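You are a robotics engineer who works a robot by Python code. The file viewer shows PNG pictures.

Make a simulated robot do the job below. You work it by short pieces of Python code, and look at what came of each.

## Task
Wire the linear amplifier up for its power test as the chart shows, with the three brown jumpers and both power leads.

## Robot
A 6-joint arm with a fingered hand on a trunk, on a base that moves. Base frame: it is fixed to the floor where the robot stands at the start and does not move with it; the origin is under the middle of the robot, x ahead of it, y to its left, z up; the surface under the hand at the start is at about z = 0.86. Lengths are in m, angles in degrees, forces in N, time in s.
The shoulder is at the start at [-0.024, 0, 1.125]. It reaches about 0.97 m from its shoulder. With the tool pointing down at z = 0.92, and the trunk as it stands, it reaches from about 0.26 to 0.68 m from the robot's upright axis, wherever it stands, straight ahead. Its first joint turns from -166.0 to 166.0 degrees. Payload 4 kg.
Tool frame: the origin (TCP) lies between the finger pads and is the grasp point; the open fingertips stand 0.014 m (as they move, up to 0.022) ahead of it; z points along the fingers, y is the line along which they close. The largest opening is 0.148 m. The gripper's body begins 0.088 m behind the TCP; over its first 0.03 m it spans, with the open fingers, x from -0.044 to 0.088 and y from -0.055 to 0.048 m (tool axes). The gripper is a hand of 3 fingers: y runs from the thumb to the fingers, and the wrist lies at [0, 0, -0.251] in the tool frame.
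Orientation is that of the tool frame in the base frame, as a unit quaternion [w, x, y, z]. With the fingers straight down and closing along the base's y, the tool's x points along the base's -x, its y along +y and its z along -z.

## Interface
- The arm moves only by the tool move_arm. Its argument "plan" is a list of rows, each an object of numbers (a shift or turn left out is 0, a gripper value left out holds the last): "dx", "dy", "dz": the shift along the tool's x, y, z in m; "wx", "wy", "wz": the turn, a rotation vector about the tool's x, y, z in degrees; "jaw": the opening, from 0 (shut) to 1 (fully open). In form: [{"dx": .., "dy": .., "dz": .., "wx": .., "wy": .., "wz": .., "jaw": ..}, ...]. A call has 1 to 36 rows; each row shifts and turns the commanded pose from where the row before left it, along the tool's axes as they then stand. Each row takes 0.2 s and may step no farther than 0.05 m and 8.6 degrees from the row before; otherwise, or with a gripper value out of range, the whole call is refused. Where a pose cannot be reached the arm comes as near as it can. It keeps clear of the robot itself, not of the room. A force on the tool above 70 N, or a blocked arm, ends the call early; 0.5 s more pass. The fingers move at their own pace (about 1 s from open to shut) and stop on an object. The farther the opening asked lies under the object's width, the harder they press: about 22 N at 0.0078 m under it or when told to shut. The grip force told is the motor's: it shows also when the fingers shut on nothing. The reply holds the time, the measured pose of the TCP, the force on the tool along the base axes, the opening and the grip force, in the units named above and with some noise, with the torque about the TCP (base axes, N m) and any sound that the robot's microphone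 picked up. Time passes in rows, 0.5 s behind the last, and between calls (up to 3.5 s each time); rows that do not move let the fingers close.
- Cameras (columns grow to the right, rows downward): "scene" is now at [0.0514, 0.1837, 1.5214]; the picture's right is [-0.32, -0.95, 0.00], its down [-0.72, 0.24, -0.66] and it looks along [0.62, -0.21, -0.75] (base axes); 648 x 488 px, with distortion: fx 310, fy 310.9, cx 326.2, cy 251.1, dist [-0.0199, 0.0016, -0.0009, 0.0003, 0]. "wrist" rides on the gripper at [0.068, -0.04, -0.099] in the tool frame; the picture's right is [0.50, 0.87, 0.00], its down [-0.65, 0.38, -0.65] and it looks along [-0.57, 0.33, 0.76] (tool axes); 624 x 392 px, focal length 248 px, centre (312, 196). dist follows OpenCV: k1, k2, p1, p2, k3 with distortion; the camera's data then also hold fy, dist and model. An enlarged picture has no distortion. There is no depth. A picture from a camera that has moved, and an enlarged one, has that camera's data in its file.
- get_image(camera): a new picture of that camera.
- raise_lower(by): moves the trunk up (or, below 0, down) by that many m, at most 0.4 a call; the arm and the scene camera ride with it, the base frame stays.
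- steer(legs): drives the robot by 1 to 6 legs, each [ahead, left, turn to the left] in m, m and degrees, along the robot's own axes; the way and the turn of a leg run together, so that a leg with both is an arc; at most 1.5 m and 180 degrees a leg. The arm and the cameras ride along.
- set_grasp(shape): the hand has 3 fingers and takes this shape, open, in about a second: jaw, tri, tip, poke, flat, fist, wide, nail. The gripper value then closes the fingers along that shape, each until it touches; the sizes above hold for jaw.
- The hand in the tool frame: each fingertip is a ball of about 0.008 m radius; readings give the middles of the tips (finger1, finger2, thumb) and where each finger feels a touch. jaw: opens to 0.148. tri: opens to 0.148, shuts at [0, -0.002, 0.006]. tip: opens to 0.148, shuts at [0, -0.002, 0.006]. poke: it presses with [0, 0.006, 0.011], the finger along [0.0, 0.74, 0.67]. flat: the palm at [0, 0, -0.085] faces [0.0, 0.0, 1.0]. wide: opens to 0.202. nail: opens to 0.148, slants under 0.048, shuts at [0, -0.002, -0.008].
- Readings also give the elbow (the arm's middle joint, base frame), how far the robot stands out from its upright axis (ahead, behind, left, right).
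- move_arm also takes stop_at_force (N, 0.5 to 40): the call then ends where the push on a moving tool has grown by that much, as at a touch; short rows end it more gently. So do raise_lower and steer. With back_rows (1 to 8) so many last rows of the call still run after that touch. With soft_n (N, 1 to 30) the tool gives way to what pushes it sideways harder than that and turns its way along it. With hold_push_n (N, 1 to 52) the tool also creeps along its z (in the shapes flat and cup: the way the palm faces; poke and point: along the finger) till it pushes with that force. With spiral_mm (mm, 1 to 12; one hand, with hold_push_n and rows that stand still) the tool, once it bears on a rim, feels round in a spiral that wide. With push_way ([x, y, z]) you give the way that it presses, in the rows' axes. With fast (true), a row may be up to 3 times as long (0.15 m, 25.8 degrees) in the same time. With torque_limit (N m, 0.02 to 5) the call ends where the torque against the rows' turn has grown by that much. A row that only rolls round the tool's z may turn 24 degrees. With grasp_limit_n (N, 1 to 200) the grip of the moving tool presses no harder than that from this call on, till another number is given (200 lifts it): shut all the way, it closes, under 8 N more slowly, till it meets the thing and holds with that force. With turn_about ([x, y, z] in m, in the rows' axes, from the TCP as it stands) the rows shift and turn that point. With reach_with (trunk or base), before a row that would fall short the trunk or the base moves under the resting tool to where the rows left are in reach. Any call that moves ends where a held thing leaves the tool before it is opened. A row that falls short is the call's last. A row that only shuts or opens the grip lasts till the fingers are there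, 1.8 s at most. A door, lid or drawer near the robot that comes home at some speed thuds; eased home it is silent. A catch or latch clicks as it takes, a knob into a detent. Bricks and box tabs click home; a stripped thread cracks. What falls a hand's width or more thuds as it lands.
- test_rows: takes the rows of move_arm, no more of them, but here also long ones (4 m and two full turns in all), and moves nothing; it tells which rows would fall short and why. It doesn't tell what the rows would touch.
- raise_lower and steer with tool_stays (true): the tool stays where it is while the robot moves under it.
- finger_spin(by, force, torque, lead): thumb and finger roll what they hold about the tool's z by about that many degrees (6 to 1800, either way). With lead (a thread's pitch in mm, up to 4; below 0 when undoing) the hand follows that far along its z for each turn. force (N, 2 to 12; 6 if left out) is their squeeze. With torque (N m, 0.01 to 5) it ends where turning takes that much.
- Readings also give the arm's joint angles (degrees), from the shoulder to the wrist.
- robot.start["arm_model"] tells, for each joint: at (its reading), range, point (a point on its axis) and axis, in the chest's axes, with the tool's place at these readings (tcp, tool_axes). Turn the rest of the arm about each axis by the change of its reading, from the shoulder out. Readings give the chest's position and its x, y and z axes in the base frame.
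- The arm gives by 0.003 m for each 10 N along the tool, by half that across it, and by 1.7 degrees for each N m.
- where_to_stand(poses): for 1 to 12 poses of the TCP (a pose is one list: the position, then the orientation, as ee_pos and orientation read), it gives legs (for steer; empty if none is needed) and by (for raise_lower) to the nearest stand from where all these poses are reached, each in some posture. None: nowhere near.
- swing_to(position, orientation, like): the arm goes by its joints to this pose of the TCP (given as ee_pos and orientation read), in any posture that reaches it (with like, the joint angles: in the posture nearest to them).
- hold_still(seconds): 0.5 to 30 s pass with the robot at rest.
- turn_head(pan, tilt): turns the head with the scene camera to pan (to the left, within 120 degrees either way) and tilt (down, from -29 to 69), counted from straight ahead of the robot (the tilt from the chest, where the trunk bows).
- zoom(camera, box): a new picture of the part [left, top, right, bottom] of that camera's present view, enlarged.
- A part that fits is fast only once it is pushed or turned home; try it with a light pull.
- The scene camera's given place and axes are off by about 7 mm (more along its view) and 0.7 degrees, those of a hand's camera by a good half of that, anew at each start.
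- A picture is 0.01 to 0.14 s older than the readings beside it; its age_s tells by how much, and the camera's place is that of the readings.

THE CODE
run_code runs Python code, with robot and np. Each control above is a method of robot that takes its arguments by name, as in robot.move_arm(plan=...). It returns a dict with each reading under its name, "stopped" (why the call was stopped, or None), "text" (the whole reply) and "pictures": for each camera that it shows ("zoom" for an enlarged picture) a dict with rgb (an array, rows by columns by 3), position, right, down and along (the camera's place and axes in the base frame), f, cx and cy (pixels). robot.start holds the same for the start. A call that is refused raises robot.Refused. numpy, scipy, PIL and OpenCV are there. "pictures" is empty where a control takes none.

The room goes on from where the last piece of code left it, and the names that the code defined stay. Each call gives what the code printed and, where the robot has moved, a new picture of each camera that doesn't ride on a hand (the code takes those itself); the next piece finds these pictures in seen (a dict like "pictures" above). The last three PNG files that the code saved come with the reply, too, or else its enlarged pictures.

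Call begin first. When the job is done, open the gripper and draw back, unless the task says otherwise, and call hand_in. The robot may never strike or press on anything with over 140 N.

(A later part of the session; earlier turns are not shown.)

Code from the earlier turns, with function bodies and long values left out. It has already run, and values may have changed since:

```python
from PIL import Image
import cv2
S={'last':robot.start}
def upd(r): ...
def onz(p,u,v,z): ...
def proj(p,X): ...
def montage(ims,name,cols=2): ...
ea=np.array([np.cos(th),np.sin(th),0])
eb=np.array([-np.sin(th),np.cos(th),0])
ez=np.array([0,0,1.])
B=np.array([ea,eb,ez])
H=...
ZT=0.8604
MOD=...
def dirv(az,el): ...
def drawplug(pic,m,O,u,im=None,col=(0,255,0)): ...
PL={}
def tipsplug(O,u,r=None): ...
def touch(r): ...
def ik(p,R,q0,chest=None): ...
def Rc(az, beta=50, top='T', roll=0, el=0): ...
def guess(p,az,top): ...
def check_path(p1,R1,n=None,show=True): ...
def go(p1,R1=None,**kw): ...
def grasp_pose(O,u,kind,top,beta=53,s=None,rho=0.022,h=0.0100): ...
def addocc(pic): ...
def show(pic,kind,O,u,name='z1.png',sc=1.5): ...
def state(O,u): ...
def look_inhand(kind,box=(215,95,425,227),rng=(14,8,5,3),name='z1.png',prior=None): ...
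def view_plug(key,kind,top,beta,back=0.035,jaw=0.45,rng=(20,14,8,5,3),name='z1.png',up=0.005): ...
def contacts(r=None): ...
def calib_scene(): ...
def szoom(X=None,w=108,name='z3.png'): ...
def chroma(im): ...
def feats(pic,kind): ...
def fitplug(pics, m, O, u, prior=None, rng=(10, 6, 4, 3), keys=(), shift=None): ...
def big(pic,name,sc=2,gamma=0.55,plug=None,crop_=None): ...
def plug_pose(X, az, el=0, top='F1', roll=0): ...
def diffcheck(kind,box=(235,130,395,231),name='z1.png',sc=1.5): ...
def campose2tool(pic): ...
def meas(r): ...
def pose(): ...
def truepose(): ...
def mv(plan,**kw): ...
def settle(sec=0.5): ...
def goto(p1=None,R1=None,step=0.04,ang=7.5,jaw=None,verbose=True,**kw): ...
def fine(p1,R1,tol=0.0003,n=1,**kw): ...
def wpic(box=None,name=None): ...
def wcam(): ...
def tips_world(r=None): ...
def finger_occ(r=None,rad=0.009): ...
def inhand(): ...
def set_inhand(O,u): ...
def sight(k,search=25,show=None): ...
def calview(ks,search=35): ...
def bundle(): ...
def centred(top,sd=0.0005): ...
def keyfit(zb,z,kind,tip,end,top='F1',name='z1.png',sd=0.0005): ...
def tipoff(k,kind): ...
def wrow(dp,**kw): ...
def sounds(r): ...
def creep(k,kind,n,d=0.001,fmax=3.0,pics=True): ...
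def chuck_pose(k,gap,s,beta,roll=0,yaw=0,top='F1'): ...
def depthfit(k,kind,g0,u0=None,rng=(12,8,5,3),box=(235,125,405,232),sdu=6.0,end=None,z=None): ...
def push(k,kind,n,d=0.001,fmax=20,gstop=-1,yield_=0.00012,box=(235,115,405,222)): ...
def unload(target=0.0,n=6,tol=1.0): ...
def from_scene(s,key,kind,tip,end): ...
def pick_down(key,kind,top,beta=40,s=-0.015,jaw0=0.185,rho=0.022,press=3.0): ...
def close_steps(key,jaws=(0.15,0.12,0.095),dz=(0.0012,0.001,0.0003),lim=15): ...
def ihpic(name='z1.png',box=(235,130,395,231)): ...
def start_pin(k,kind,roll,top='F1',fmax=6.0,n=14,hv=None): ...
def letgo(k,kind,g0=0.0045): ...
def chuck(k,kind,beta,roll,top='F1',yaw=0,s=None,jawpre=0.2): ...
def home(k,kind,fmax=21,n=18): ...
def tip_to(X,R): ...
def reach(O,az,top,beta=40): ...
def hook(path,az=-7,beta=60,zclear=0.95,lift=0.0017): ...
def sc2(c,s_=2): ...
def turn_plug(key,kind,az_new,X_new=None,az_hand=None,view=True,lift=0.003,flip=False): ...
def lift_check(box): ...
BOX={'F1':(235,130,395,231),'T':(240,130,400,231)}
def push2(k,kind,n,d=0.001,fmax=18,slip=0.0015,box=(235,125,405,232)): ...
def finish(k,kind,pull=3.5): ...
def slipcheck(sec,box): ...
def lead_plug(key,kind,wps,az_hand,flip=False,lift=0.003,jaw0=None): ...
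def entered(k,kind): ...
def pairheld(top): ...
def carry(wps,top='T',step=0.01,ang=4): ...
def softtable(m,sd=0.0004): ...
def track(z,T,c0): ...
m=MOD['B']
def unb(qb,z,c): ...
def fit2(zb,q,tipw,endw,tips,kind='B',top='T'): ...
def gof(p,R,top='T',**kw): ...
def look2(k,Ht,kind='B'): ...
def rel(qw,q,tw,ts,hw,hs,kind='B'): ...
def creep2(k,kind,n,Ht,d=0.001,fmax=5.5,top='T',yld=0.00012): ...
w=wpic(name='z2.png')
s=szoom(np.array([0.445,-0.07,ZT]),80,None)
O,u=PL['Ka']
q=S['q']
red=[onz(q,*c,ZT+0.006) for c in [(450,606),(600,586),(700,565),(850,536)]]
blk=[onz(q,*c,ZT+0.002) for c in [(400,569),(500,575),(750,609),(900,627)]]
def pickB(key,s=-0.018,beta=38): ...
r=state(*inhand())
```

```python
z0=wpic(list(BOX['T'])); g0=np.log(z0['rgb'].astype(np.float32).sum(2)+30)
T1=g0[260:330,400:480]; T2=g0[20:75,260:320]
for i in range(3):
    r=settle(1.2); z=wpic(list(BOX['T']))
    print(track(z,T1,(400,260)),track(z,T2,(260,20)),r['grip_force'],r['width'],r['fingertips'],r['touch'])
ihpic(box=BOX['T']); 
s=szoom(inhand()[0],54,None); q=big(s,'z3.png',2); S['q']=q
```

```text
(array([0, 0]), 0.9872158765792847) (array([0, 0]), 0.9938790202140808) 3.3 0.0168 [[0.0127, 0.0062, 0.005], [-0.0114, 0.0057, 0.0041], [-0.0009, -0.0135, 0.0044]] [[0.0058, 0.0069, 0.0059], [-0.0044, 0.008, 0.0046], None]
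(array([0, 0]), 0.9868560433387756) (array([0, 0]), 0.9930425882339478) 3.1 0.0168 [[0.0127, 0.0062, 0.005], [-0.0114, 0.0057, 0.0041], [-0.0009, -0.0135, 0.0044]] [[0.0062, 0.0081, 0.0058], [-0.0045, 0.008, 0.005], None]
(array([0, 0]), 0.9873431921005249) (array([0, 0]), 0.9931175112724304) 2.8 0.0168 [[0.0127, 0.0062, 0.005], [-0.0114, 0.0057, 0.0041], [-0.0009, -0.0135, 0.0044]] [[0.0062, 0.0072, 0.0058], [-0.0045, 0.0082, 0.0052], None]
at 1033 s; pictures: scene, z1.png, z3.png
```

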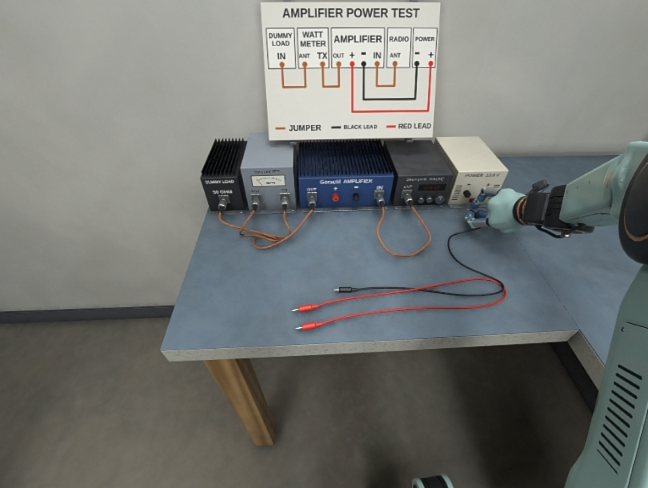

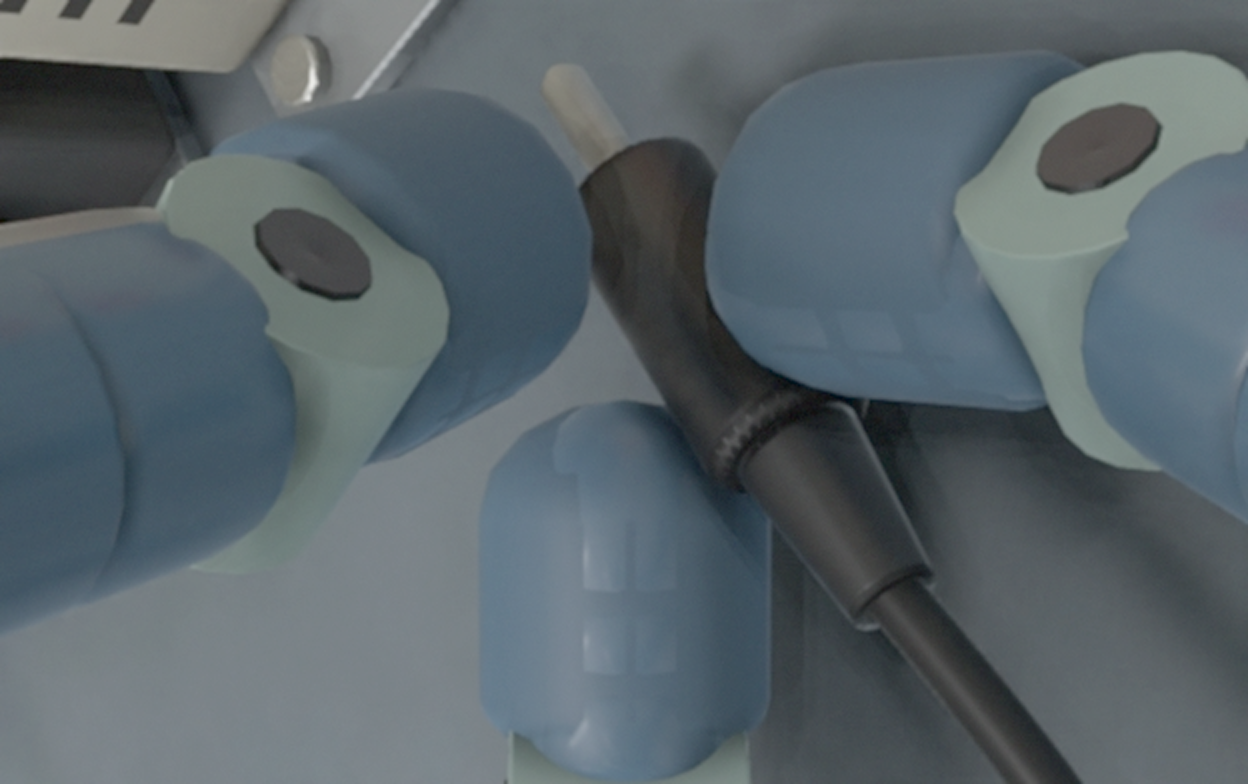

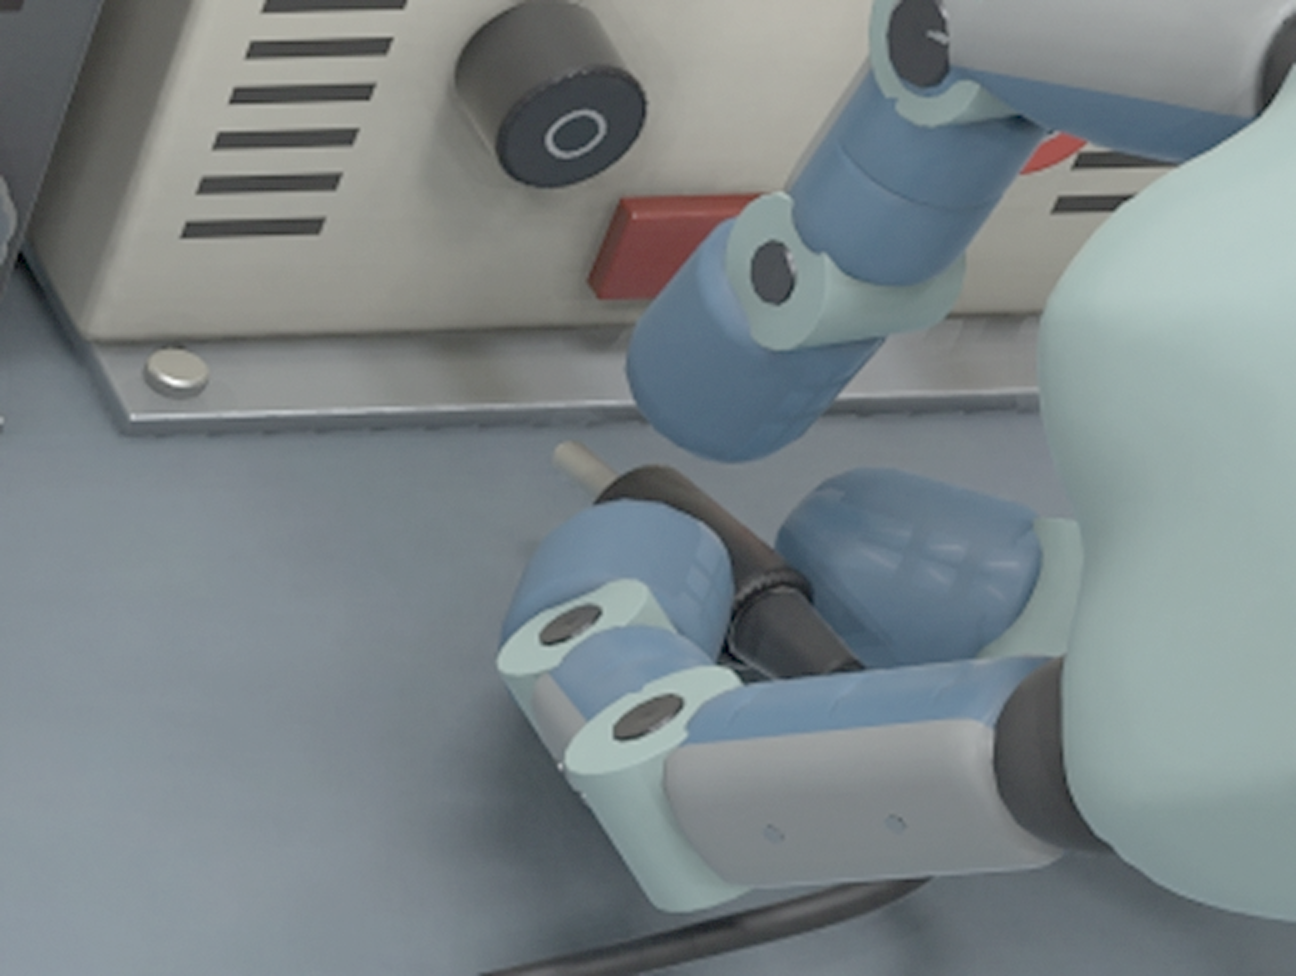

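```python
fit2(S['zb'],S['q'],(566,84),(895,598),(570,458))
big(S['z'],'z1.png',1.5,plug=('B',)+inhand()); im=drawplug(S['q'],MOD['B'],*inhand()); Image.fromarray(im).save('z3.png'); print(inhand())
```

```text
fit2 [ 0.7 -0.8 22.4] [ 0.009 -0.493  0.87 ] [ 2.6 -8.6] res [-0.8 -0.3 -0.  -0.1  0.5  1.2  0.2] [[-18.5, -12.1, 2.5], [-19.3, 11.9, 3.4], [-9.4, 1.5, 20.0]]
(array([ 0.6313, -0.2851,  0.8758]), array([ 0.9878,  0.0448, -0.1489]))
at 1033 s; pictures: z1.png, z3.png
```

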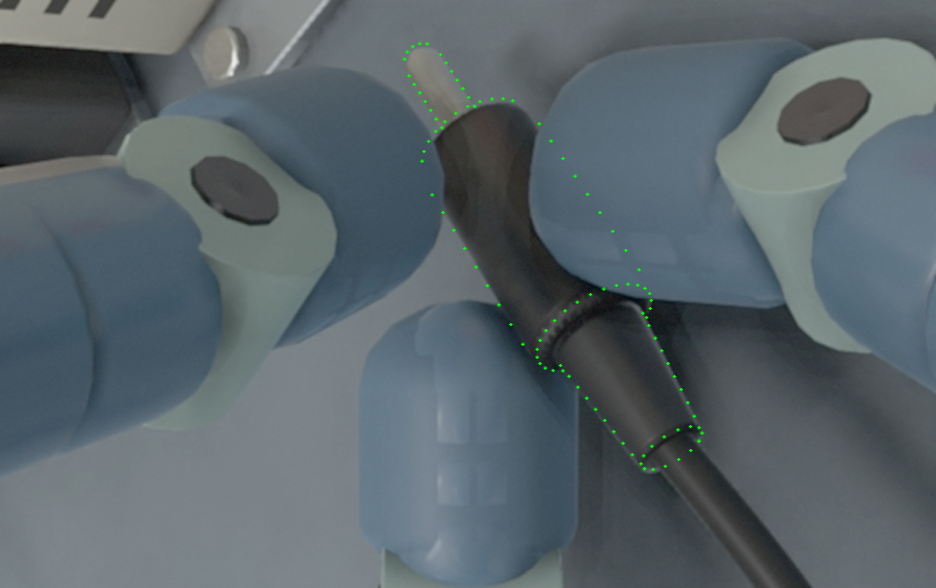

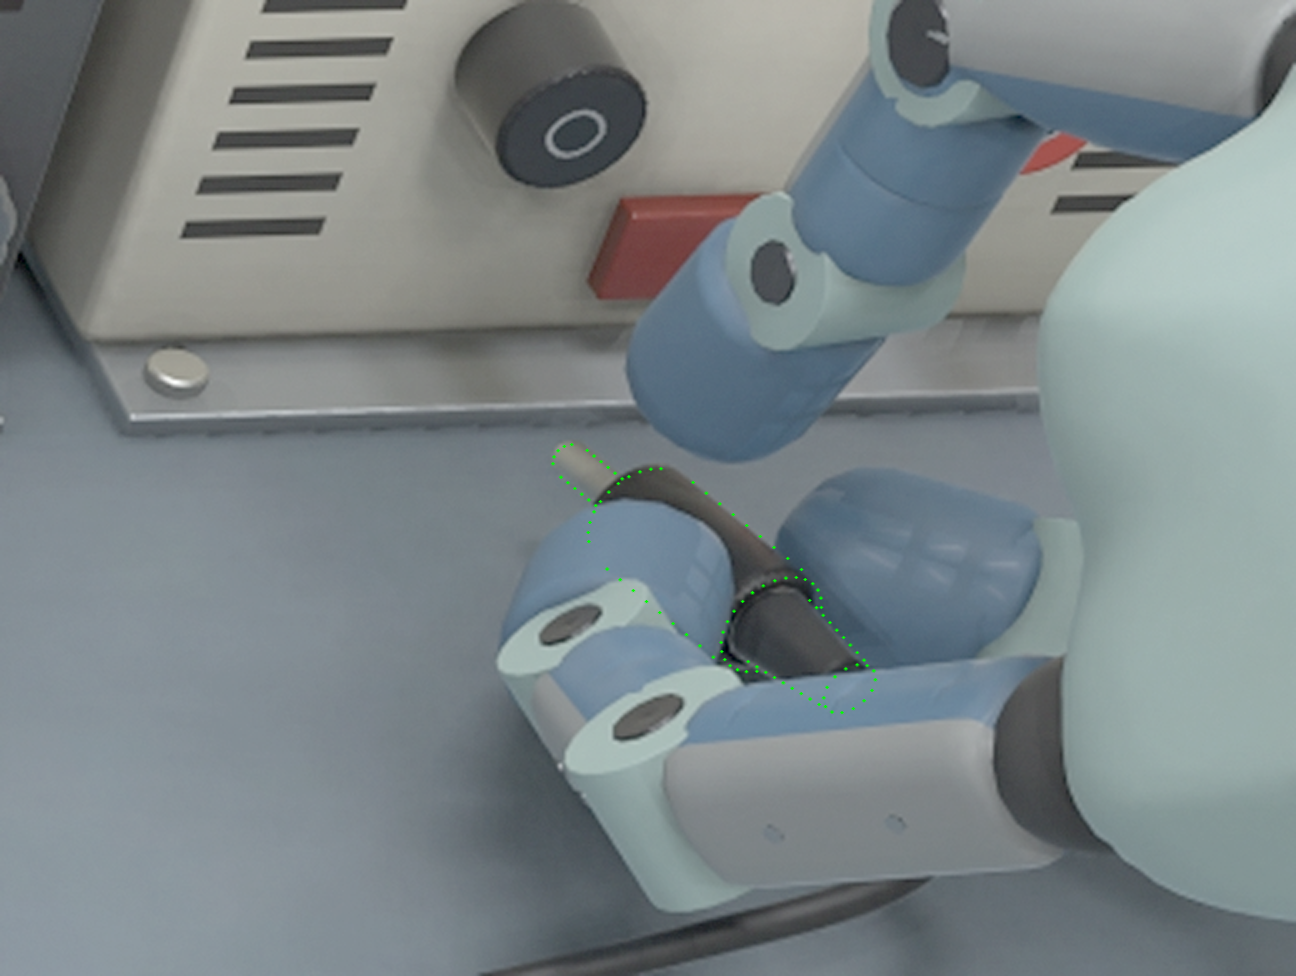

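```python
k='PM'; Ht=H[k]+B.T@np.array([-0.001,0.0,0.0005])
gof(*plug_pose(Ht-0.035*ea-0.012*ez,-2,roll=3,top='T',el=-3),step=0.006,ang=3)
p,R=plug_pose(Ht-(m['pin']+0.008)*ea,-7.2,roll=5,top='T'); check_path(p,R); gof(p,R,step=0.005,ang=3); settle(); settle()
gof(*plug_pose(Ht-(m['pin']+0.005)*ea,-7.2,roll=5,top='T'),step=0.004); r=settle(); print(r['joint angles'],r['grip_force'],r['touch'])
z=wpic(list(BOX['T'])); print(track(z,T1,(400,260)),track(z,T2,(260,20)))
qw,q=look2(k,Ht)
```

```text
path ok min [ 33.  24. 100. 109.  31.  58.   0.] max [ 34.  24. 101. 116.  33.  61.   0.] end [ 33.  24. 101. 116.  31.  58.   0.]
[32.7, 24.2, 0.0, 99.9, 114.9, 31.3, 58.9] 2.5 [[0.0058, 0.008, 0.0062], [-0.0052, 0.008, 0.0058], None]
(array([ 2, -1]), 0.5632981061935425) (array([212, 243]), 0.6498105525970459)
tip-hole [-4.9 -0.1  0.4]
at 1043 s; pictures: scene, z1.png, z2.png
```

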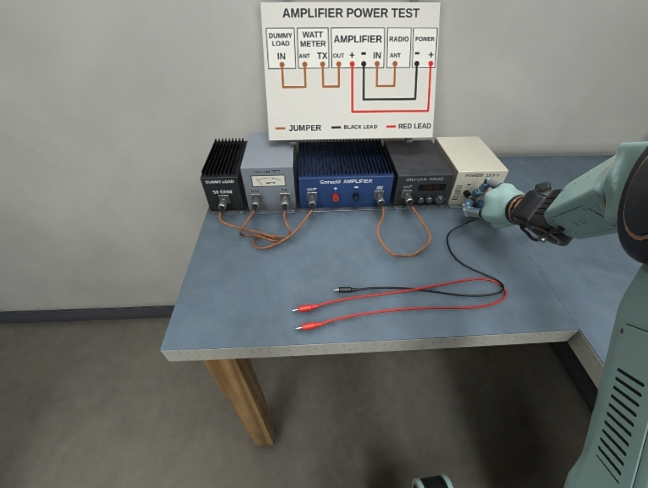

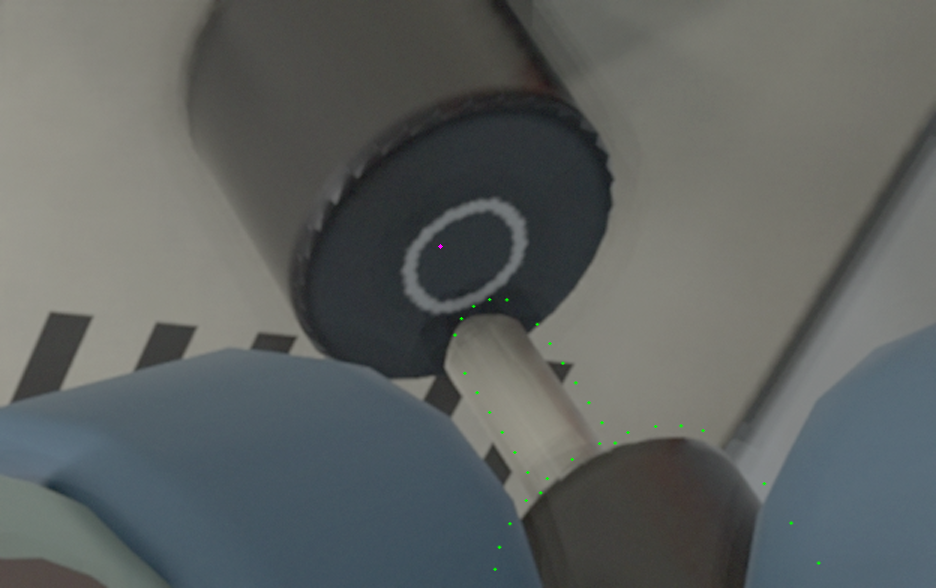

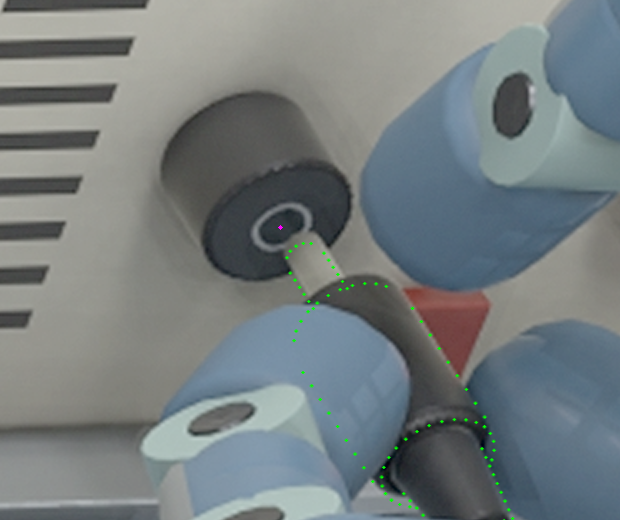

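```python
d=rel(qw,q,(487,352),(306,250),(464,255),(282,227))
r=mv([wrow(-d[1]*eb-d[2]*ez+(-0.002-d[0])*ea),{},{}]); print(r['stopped'],r['mean force'])
O,u=inhand(); Ht=O+(m['pin']+0.002)*u
qw,q=look2(k,Ht)
```

```text
tip-hole (seen) [-4.73  0.43  1.7 ] miss [0.42 0.42 0.54 0.54]
None [-0.42, 0.0, -0.07]
tip-hole [-2. -0.  0.]
at 1047 s; pictures: scene, z1.png, z2.png
```

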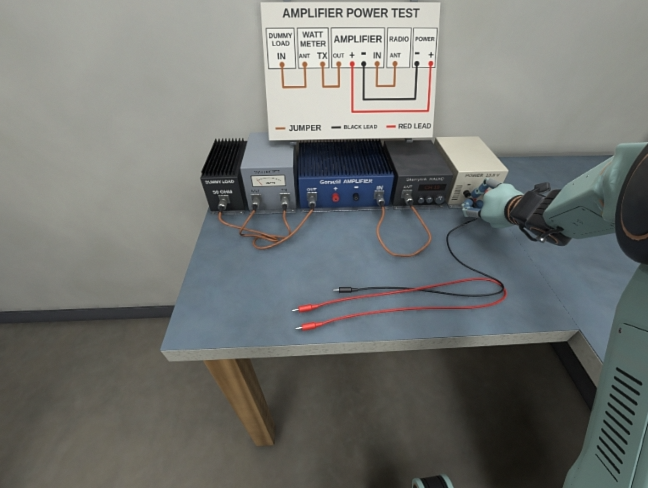

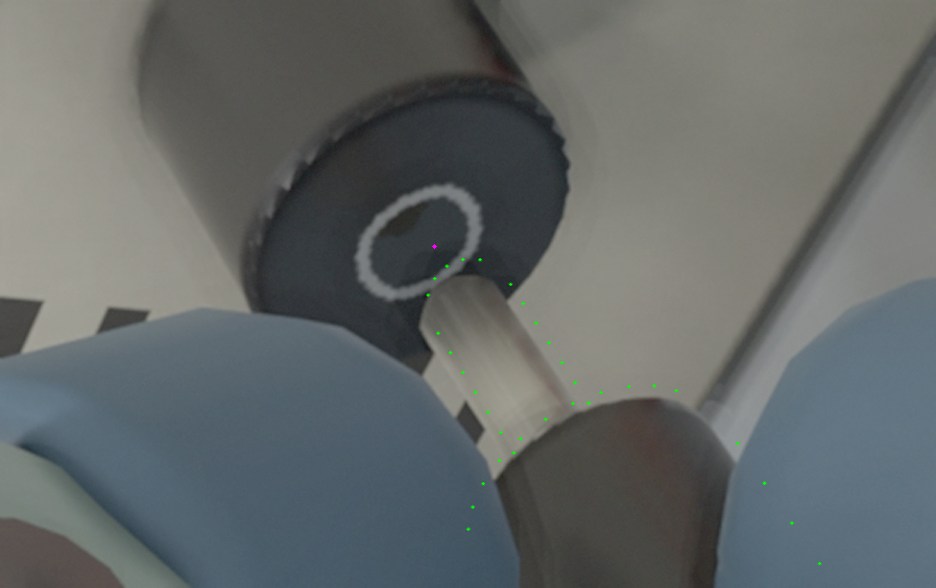

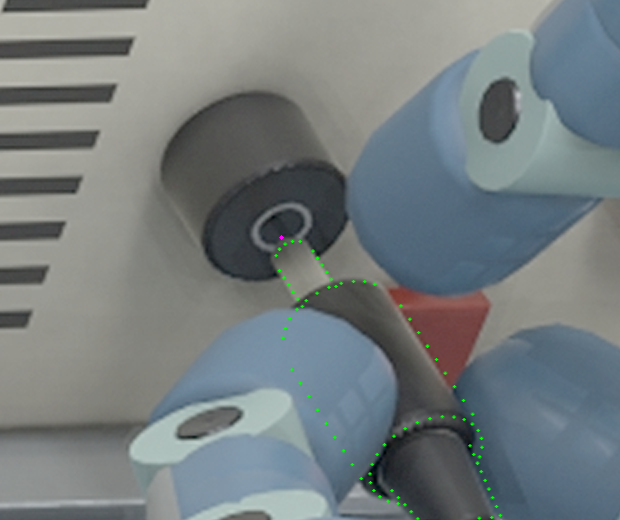

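```python
d=rel(qw,q,(461,312),(291,255),(419,241),(282,227))
mv([wrow(-0.7*(d[1]*eb+d[2]*ez)),{}]); O,u=inhand(); Ht=O+(m['pin']-d[0])*u
BX=[255,115,395,203]
def ref(kind='B'):
    m=MOD[kind]; z=wpic(BX); O,u=inhand(); c=proj(z,O-(m['L']+0.001)*u); x,y=int(c[0]),int(c[1]); h=32
    g=np.log(z['rgb'].astype(np.float32).sum(2)+30); S['ref']=(g[y-h:y+h,x-h:x+h],(x-h,y-h),z['f']/((O-m['L']*u-z['position'])@z['along'])/1000)
def slip(z):
    T,c0,pm=S['ref']; g=np.log(z['rgb'].astype(np.float32).sum(2)+30); x,y=c0; x0=max(0,x-50); y0=max(0,y-50)
    R_=cv2.matchTemplate(g[y0:y+64+50,x0:x+64+50],T,cv2.TM_CCOEFF_NORMED); _,mx,_,loc=cv2.minMaxLoc(R_); return (np.array(loc)+[x0-x,y0-y])/pm,mx
def creep3(k,kind,n,Ht,d=0.001,fmax=5.5,smax=0.8,top='T',yld=0.00012):
    ims=[]; F=B@np.array(S['last'].get('mean force',[0,0,0])); m=MOD[kind]
    for i in range(n):
        lat=np.clip(F[1:]*yld,-0.0004,0.0004)*(np.abs(F[1:])>0.8)
        r=mv([wrow(d*ea+lat[0]*eb+lat[1]*ez),{},{},{}]); snd=sounds(r); st=r['stopped']
        if st and 'left the tool' in st: r=settle(); snd+=sounds(r)
        F=B@np.array(r.get('mean force',r['contact_force'])); O,u=inhand(); z=wpic(BX); sh,mx=slip(z)
        print('tip',np.round(B@(O+m['pin']*u-Ht)*1000,1),'F',np.round(F,1),'g',r['grip_force'],[int(t is not None) for t in r.get('touch',[])],'slip',np.round(sh,1),round(mx,2),snd,(st or '')[:45])
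        ims.append(big(z,None,1,plug=(kind,O,u))['drawn'])
        if (st and 'left the tool' not in st) or np.linalg.norm(F)>fmax or snd or not pairheld(top) or np.linalg.norm(sh)>smax: break
    montage([ims[0],ims[len(ims)//3],ims[2*len(ims)//3],ims[-1]],'m1.png'); return bool(snd)
ref(); creep3(k,'B',12,Ht,fmax=4.5)
```

```text
tip-hole (seen) [-2.54  0.48 -0.51] miss [0.09 0.09 0.2  0.2 ]
tip [-1.5 -0.   0. ] F [ 0.2 -0.3  0.1] g 2.5 [1, 1, 0] slip [0. 0.] 0.99 [] 
tip [-0.5 -0.   0. ] F [-0.2  0.2 -0.1] g 3.2 [1, 1, 0] slip [0. 0.] 0.99 [] 
tip [ 0.5 -0.   0. ] F [ 0.   0.2 -0.4] g 3.0 [1, 1, 0] slip [0. 0.] 0.99 [] 
tip [ 1.5 -0.   0. ] F [-0.   0.  -0.4] g 3.0 [1, 1, 0] slip [0.2 0.1] 0.98 [] 
tip [ 2.5 -0.   0. ] F [-0.6  0.3 -0.3] g 2.6 [1, 1, 0] slip [0.3 0.2] 0.98 [] 
tip [ 3.5 -0.   0. ] F [-0.5 -0.1 -0. ] g 3.4 [1, 1, 0] slip [1.4 0.9] 0.93 []
at 1061 s; pictures: scene, m1.png
```

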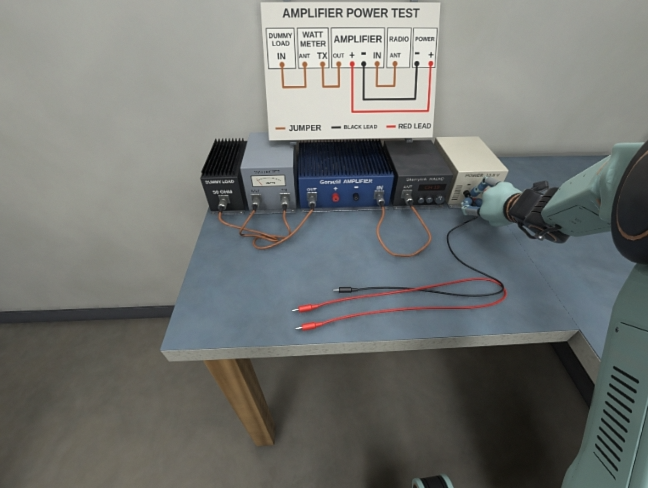

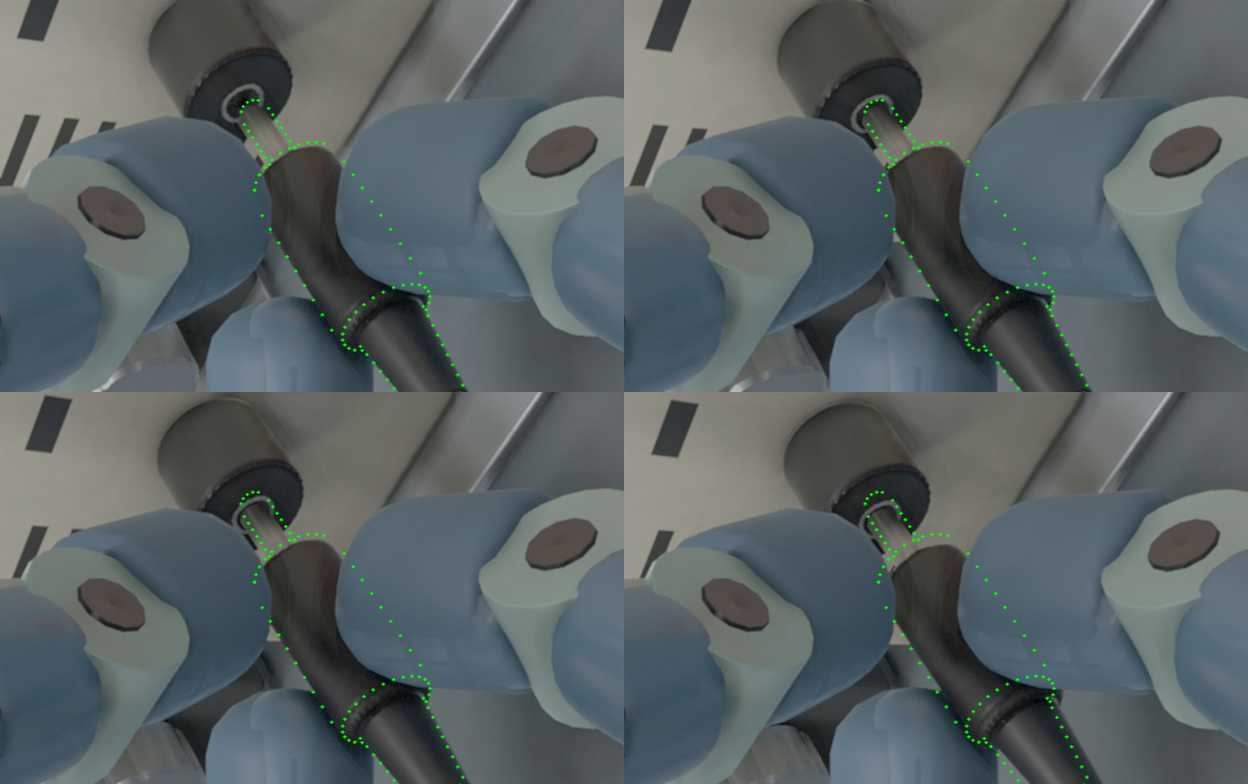

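```python
gof(pose()[0]-0.008*ea,pose()[1],step=0.002)
O,u=inhand()
gof(*plug_pose(np.array([0.615,-0.275,ZT+0.018]),3,roll=0,top='T'),step=0.008,ang=3)
r=settle(); print(r['grip_force'],r['width'],r['fingertips'],r['touch'])
ihpic(box=BOX['T']); 
s=szoom(inhand()[0],54,None); q=big(s,'z3.png',2); S['q']=q
```

```text
3.2 0.0167 [[0.0123, 0.0069, 0.0038], [-0.0111, 0.0068, 0.0039], [-0.0003, -0.0134, 0.0051]] [[0.0062, 0.0088, 0.0069], [-0.0049, 0.0082, 0.0048], None]
at 1069 s; pictures: scene, z1.png, z3.png
```

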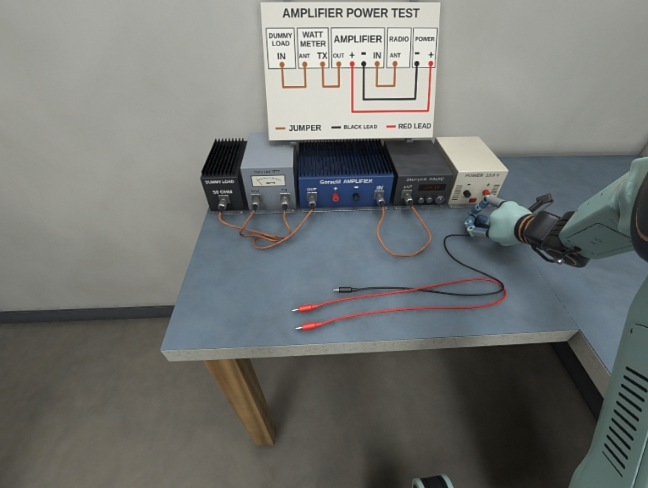

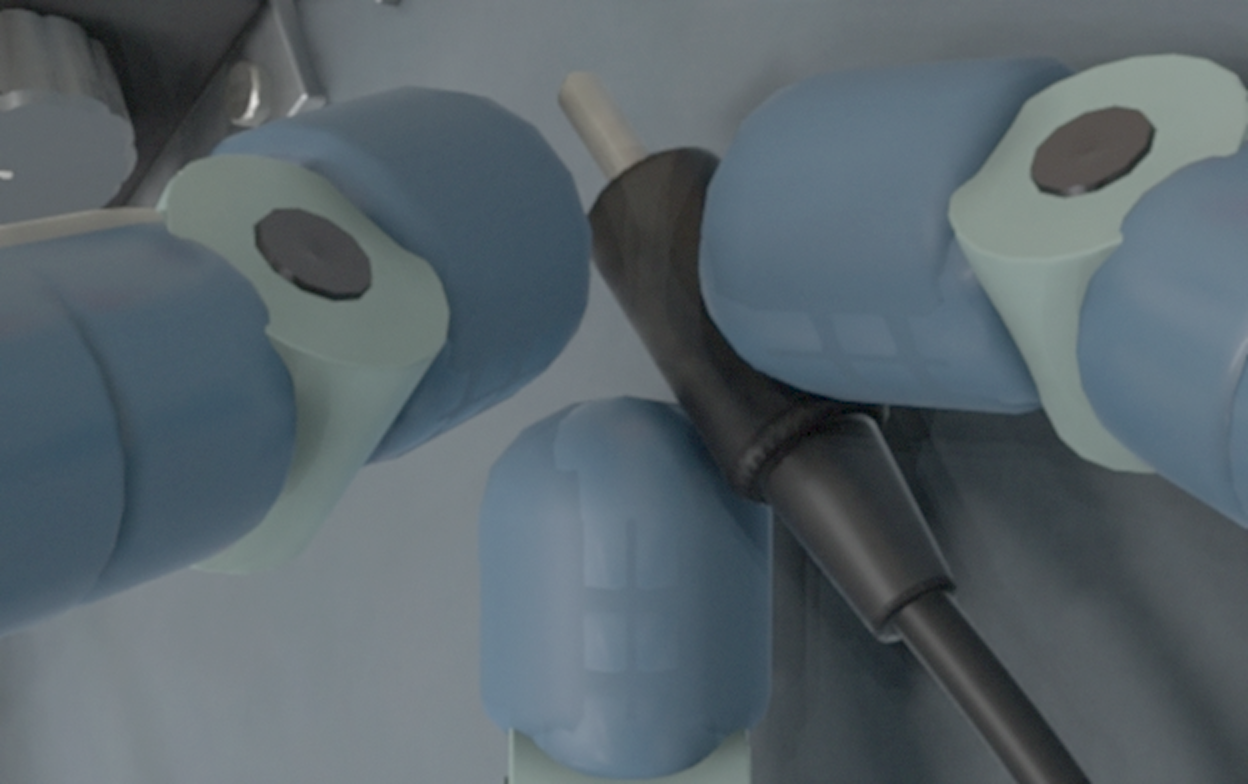

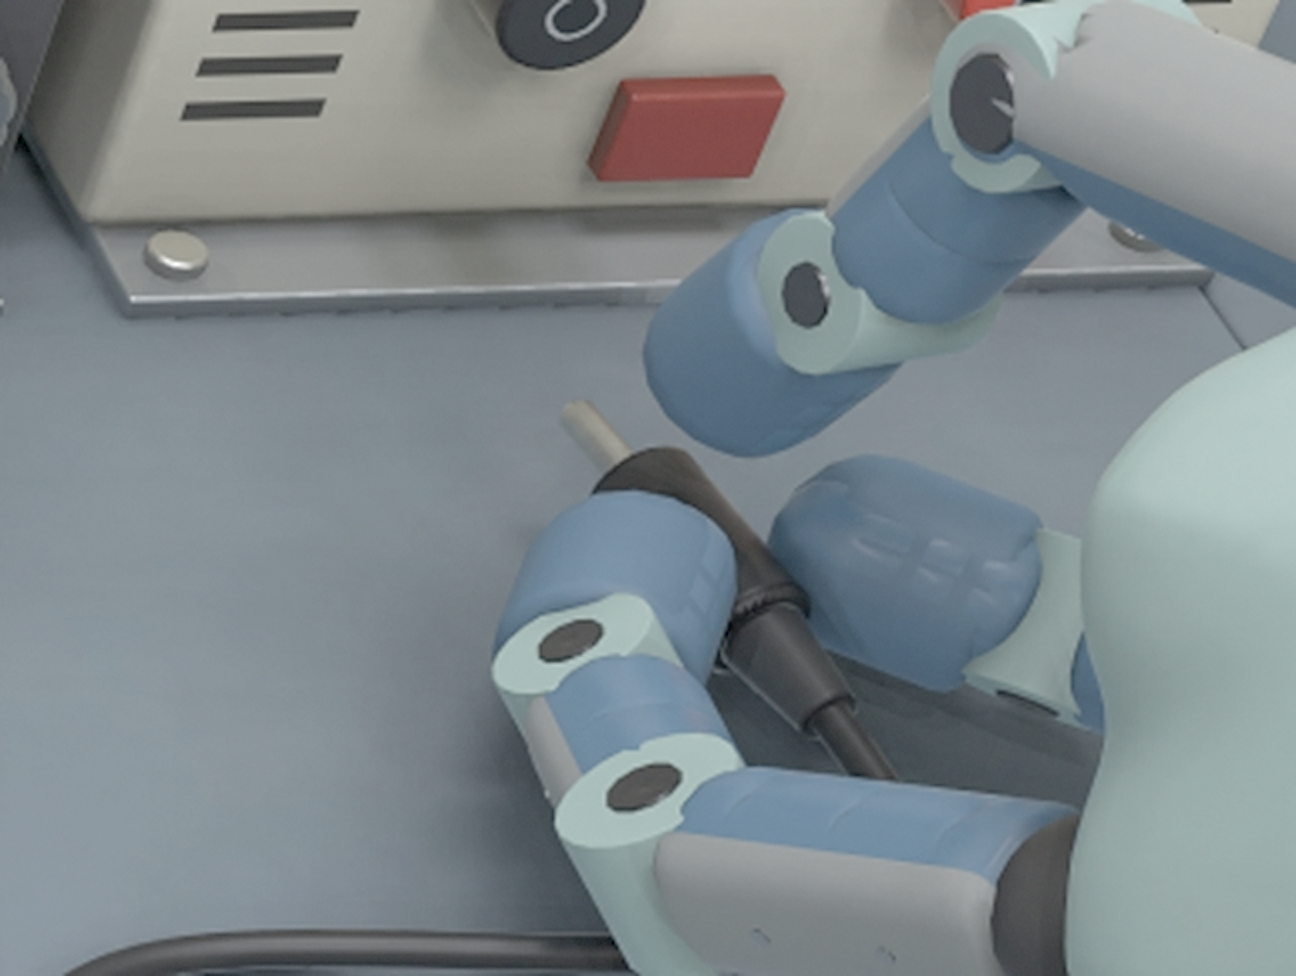

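```python
fit2(S['zb'],S['q'],(581,90),(914,610),(580,417))
XC=np.array([0.4271,-0.062,0]); azc=83
zc=ZT+0.036
for X,az in [((0.59,-0.275,zc),10),((0.55,-0.265,zc),25),((0.49,-0.22,zc),50),((0.44,-0.12,zc),75),(XC+0.018*dirv(azc,0)+[0,0,zc],azc)]:
    p,R=plug_pose(np.array(X),az,roll=0,top='T',el=-3); assert check_path(p,R,show=False); r=gof(p,R,step=0.012,ang=5); assert pairheld('T')
r=settle(); print(r['joint angles'],r['grip_force'],r['width'],r['fingertips'],r['touch'])
ihpic(box=BOX['T']); w=wpic(name='z2.png')
s=szoom(inhand()[0]-0.018*inhand()[1]-0.012*ez,70,None); q=big(s,'z3.png',2); S['q']=q
```

```text
fit2 [ 1.1  0.3 21.8] [ 0.021 -0.504  0.863] [2.3 0.9] res [-1.2 -0.8  0.   0.1  0.2  1.9 -0.2] [[-18.7, -11.6, 3.3], [-19.0, 11.8, 3.5], [-7.6, 1.1, 20.3]]
Traceback (most recent call last):
  File "code139", line 5, in <module>
    p,R=plug_pose(np.array(X),az,roll=0,top='T',el=-3); assert check_path(p,R,show=False); r=gof(p,R,step=0.012,ang=5); assert pairheld('T')
                                                                                                                               ~~~~~~~~^^^^^
AssertionError
at 1072 s; pictures: scene
```

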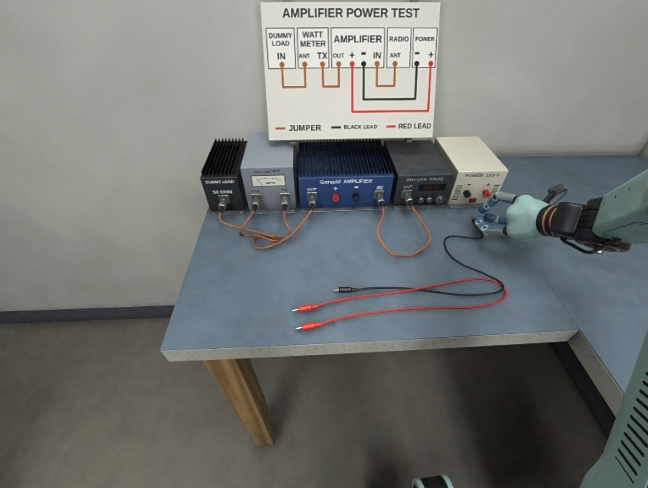

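```python
r=settle(); print(r['text'])
w=wpic(name='z2.png')
s=szoom(np.array([0.59,-0.275,0.875]),80,None); q=big(s,'z3.png',2); S['q']=q; S['s']=s
```

```text
t: 1072.9
ee_pos: [0.5727, -0.2773, 0.9095]
orientation: [-0.369, 0.678, -0.561, 0.299]
contact_force: [-0.7, -0.7, 0.0]
mean force: [0.32, 0.01, -0.12]
wrist_torque: [0.02, -0.01, 0.0]
width: 0.0092
grip_force: 0.1
shape: jaw
fingertips: [[0.0078, 0.0051, 0.004], [-0.0086, 0.0036, 0.0038], [-0.0002, -0.01, 0.0053]]
joint angles: [40.4, 23.8, 0.0, 100.5, 92.5, 46.1, 60.6]
elbow: [0.1725, -0.1229, 1.2548]
trunk travel left (down, up): [-0.115, 0.202]
robot x, y, heading: [-0.0015, 0.0, 0.3]
stands out: [0.594, 0.317, 0.348, 0.387]
chest position: [-0.0644, -0.0001, 0.9713]
chest axes: [[0.9778, 0.0, -0.2095], [0.0, 1.0, 0.0], [0.2095, 0.0, 0.9778]]
head pan, tilt: [-10.1, 44.9]
at 1073 s; pictures: scene, z2.png, z3.png
```

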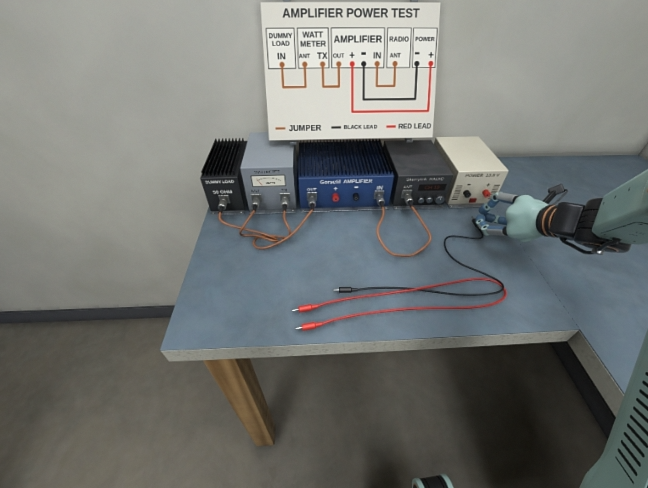

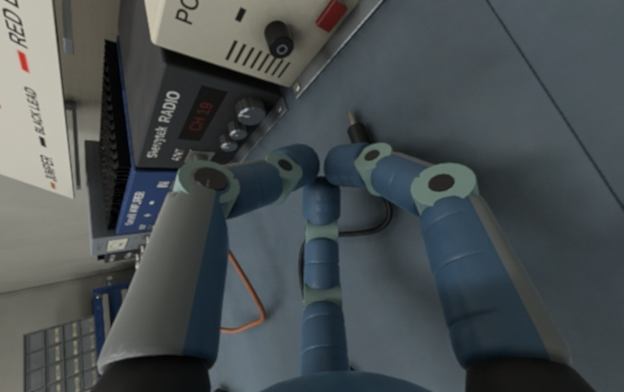

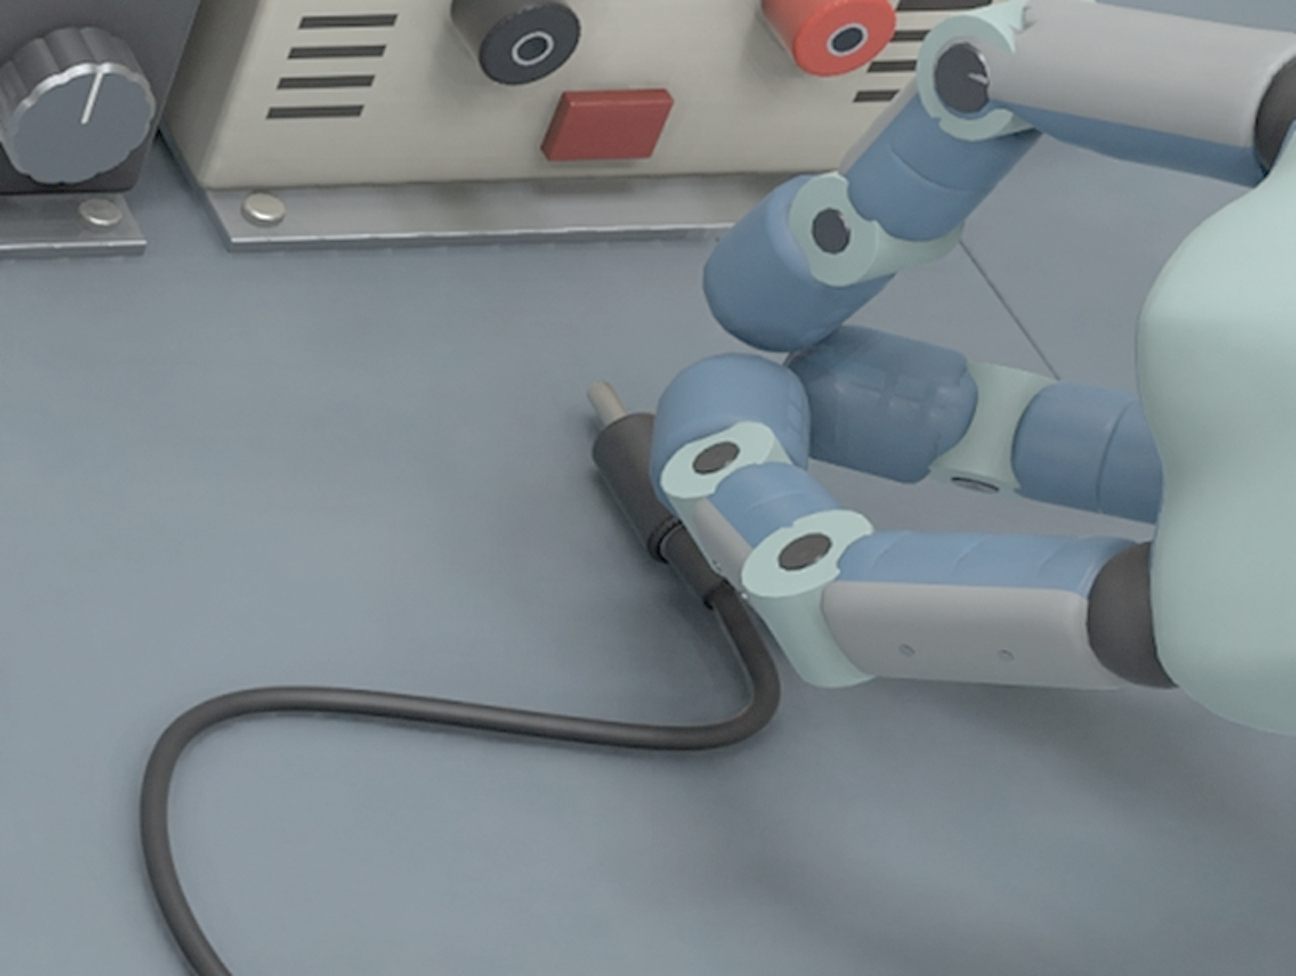

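```python
go([0.56,-0.27,0.99],step=0.02)
go([0.47,-0.12,1.02],Rc(80,45,'T'),step=0.03)
r=upd(robot.set_grasp(shape='nail')); print(r['text'])
ims=[]
for j in (0.3,0.15,0.08):
    r=mv([{'jaw':j},{},{}],grasp_limit_n=5); r=settle(); print(j,r['width'],r['grip_force'],r['fingertips'])
    s=szoom(pose()[0]-0.025*pose()[1][:,2],100,None); ims.append(big(s,None,1)['drawn'])
z=ihpic(box=(215,100,415,226))
q=big(s,'z3.png',2)
montage(ims,'m1.png')
```

```text
t: 1077.7
ee_pos: [0.4696, -0.1199, 1.0197]
orientation: [-0.38, 0.921, -0.08, 0.034]
contact_force: [0.1, 0.0, 0.4]
wrist_torque: [0.01, 0.02, -0.01]
width: 0.1367
grip_force: 0.1
shape: nail
fingertips: [[0.065, 0.0368, 0.0088], [-0.0688, 0.0389, 0.0071], [0.0003, -0.0779, 0.007]]
joint angles: [35.3, 19.6, 0.0, 79.0, 46.6, 94.7, 57.9]
elbow: [0.1654, -0.0967, 1.2688]
trunk travel left (down, up): [-0.115, 0.202]
robot x, y, heading: [-0.0015, 0.0, 0.3]
stands out: [0.554, 0.317, 0.348, 0.36]
chest position: [-0.0644, -0.0001, 0.9713]
chest axes: [[0.9778, 0.0, -0.2095], [0.0, 1.0, 0.0], [0.2095, 0.0, 0.9778]]
head pan, tilt: [-10.1, 44.9]
0.3 0.0426 0.0 [[0.0261, 0.0149, -0.0082], [-0.0259, 0.0148, -0.0078], [0.0001, -0.0299, -0.0082]]
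0.15 0.0221 0.1 [[0.0166, 0.0102, -0.0077], [-0.0159, 0.0098, -0.0076], [-0.0006, -0.0192, -0.008]]
0.08 0.0127 0.1 [[0.011, 0.0075, -0.0091], [-0.0117, 0.0069, -0.0078], [-0.0001, -0.0141, -0.0081]]
at 1085 s; pictures: scene, z1.png, z3.png, m1.png
```

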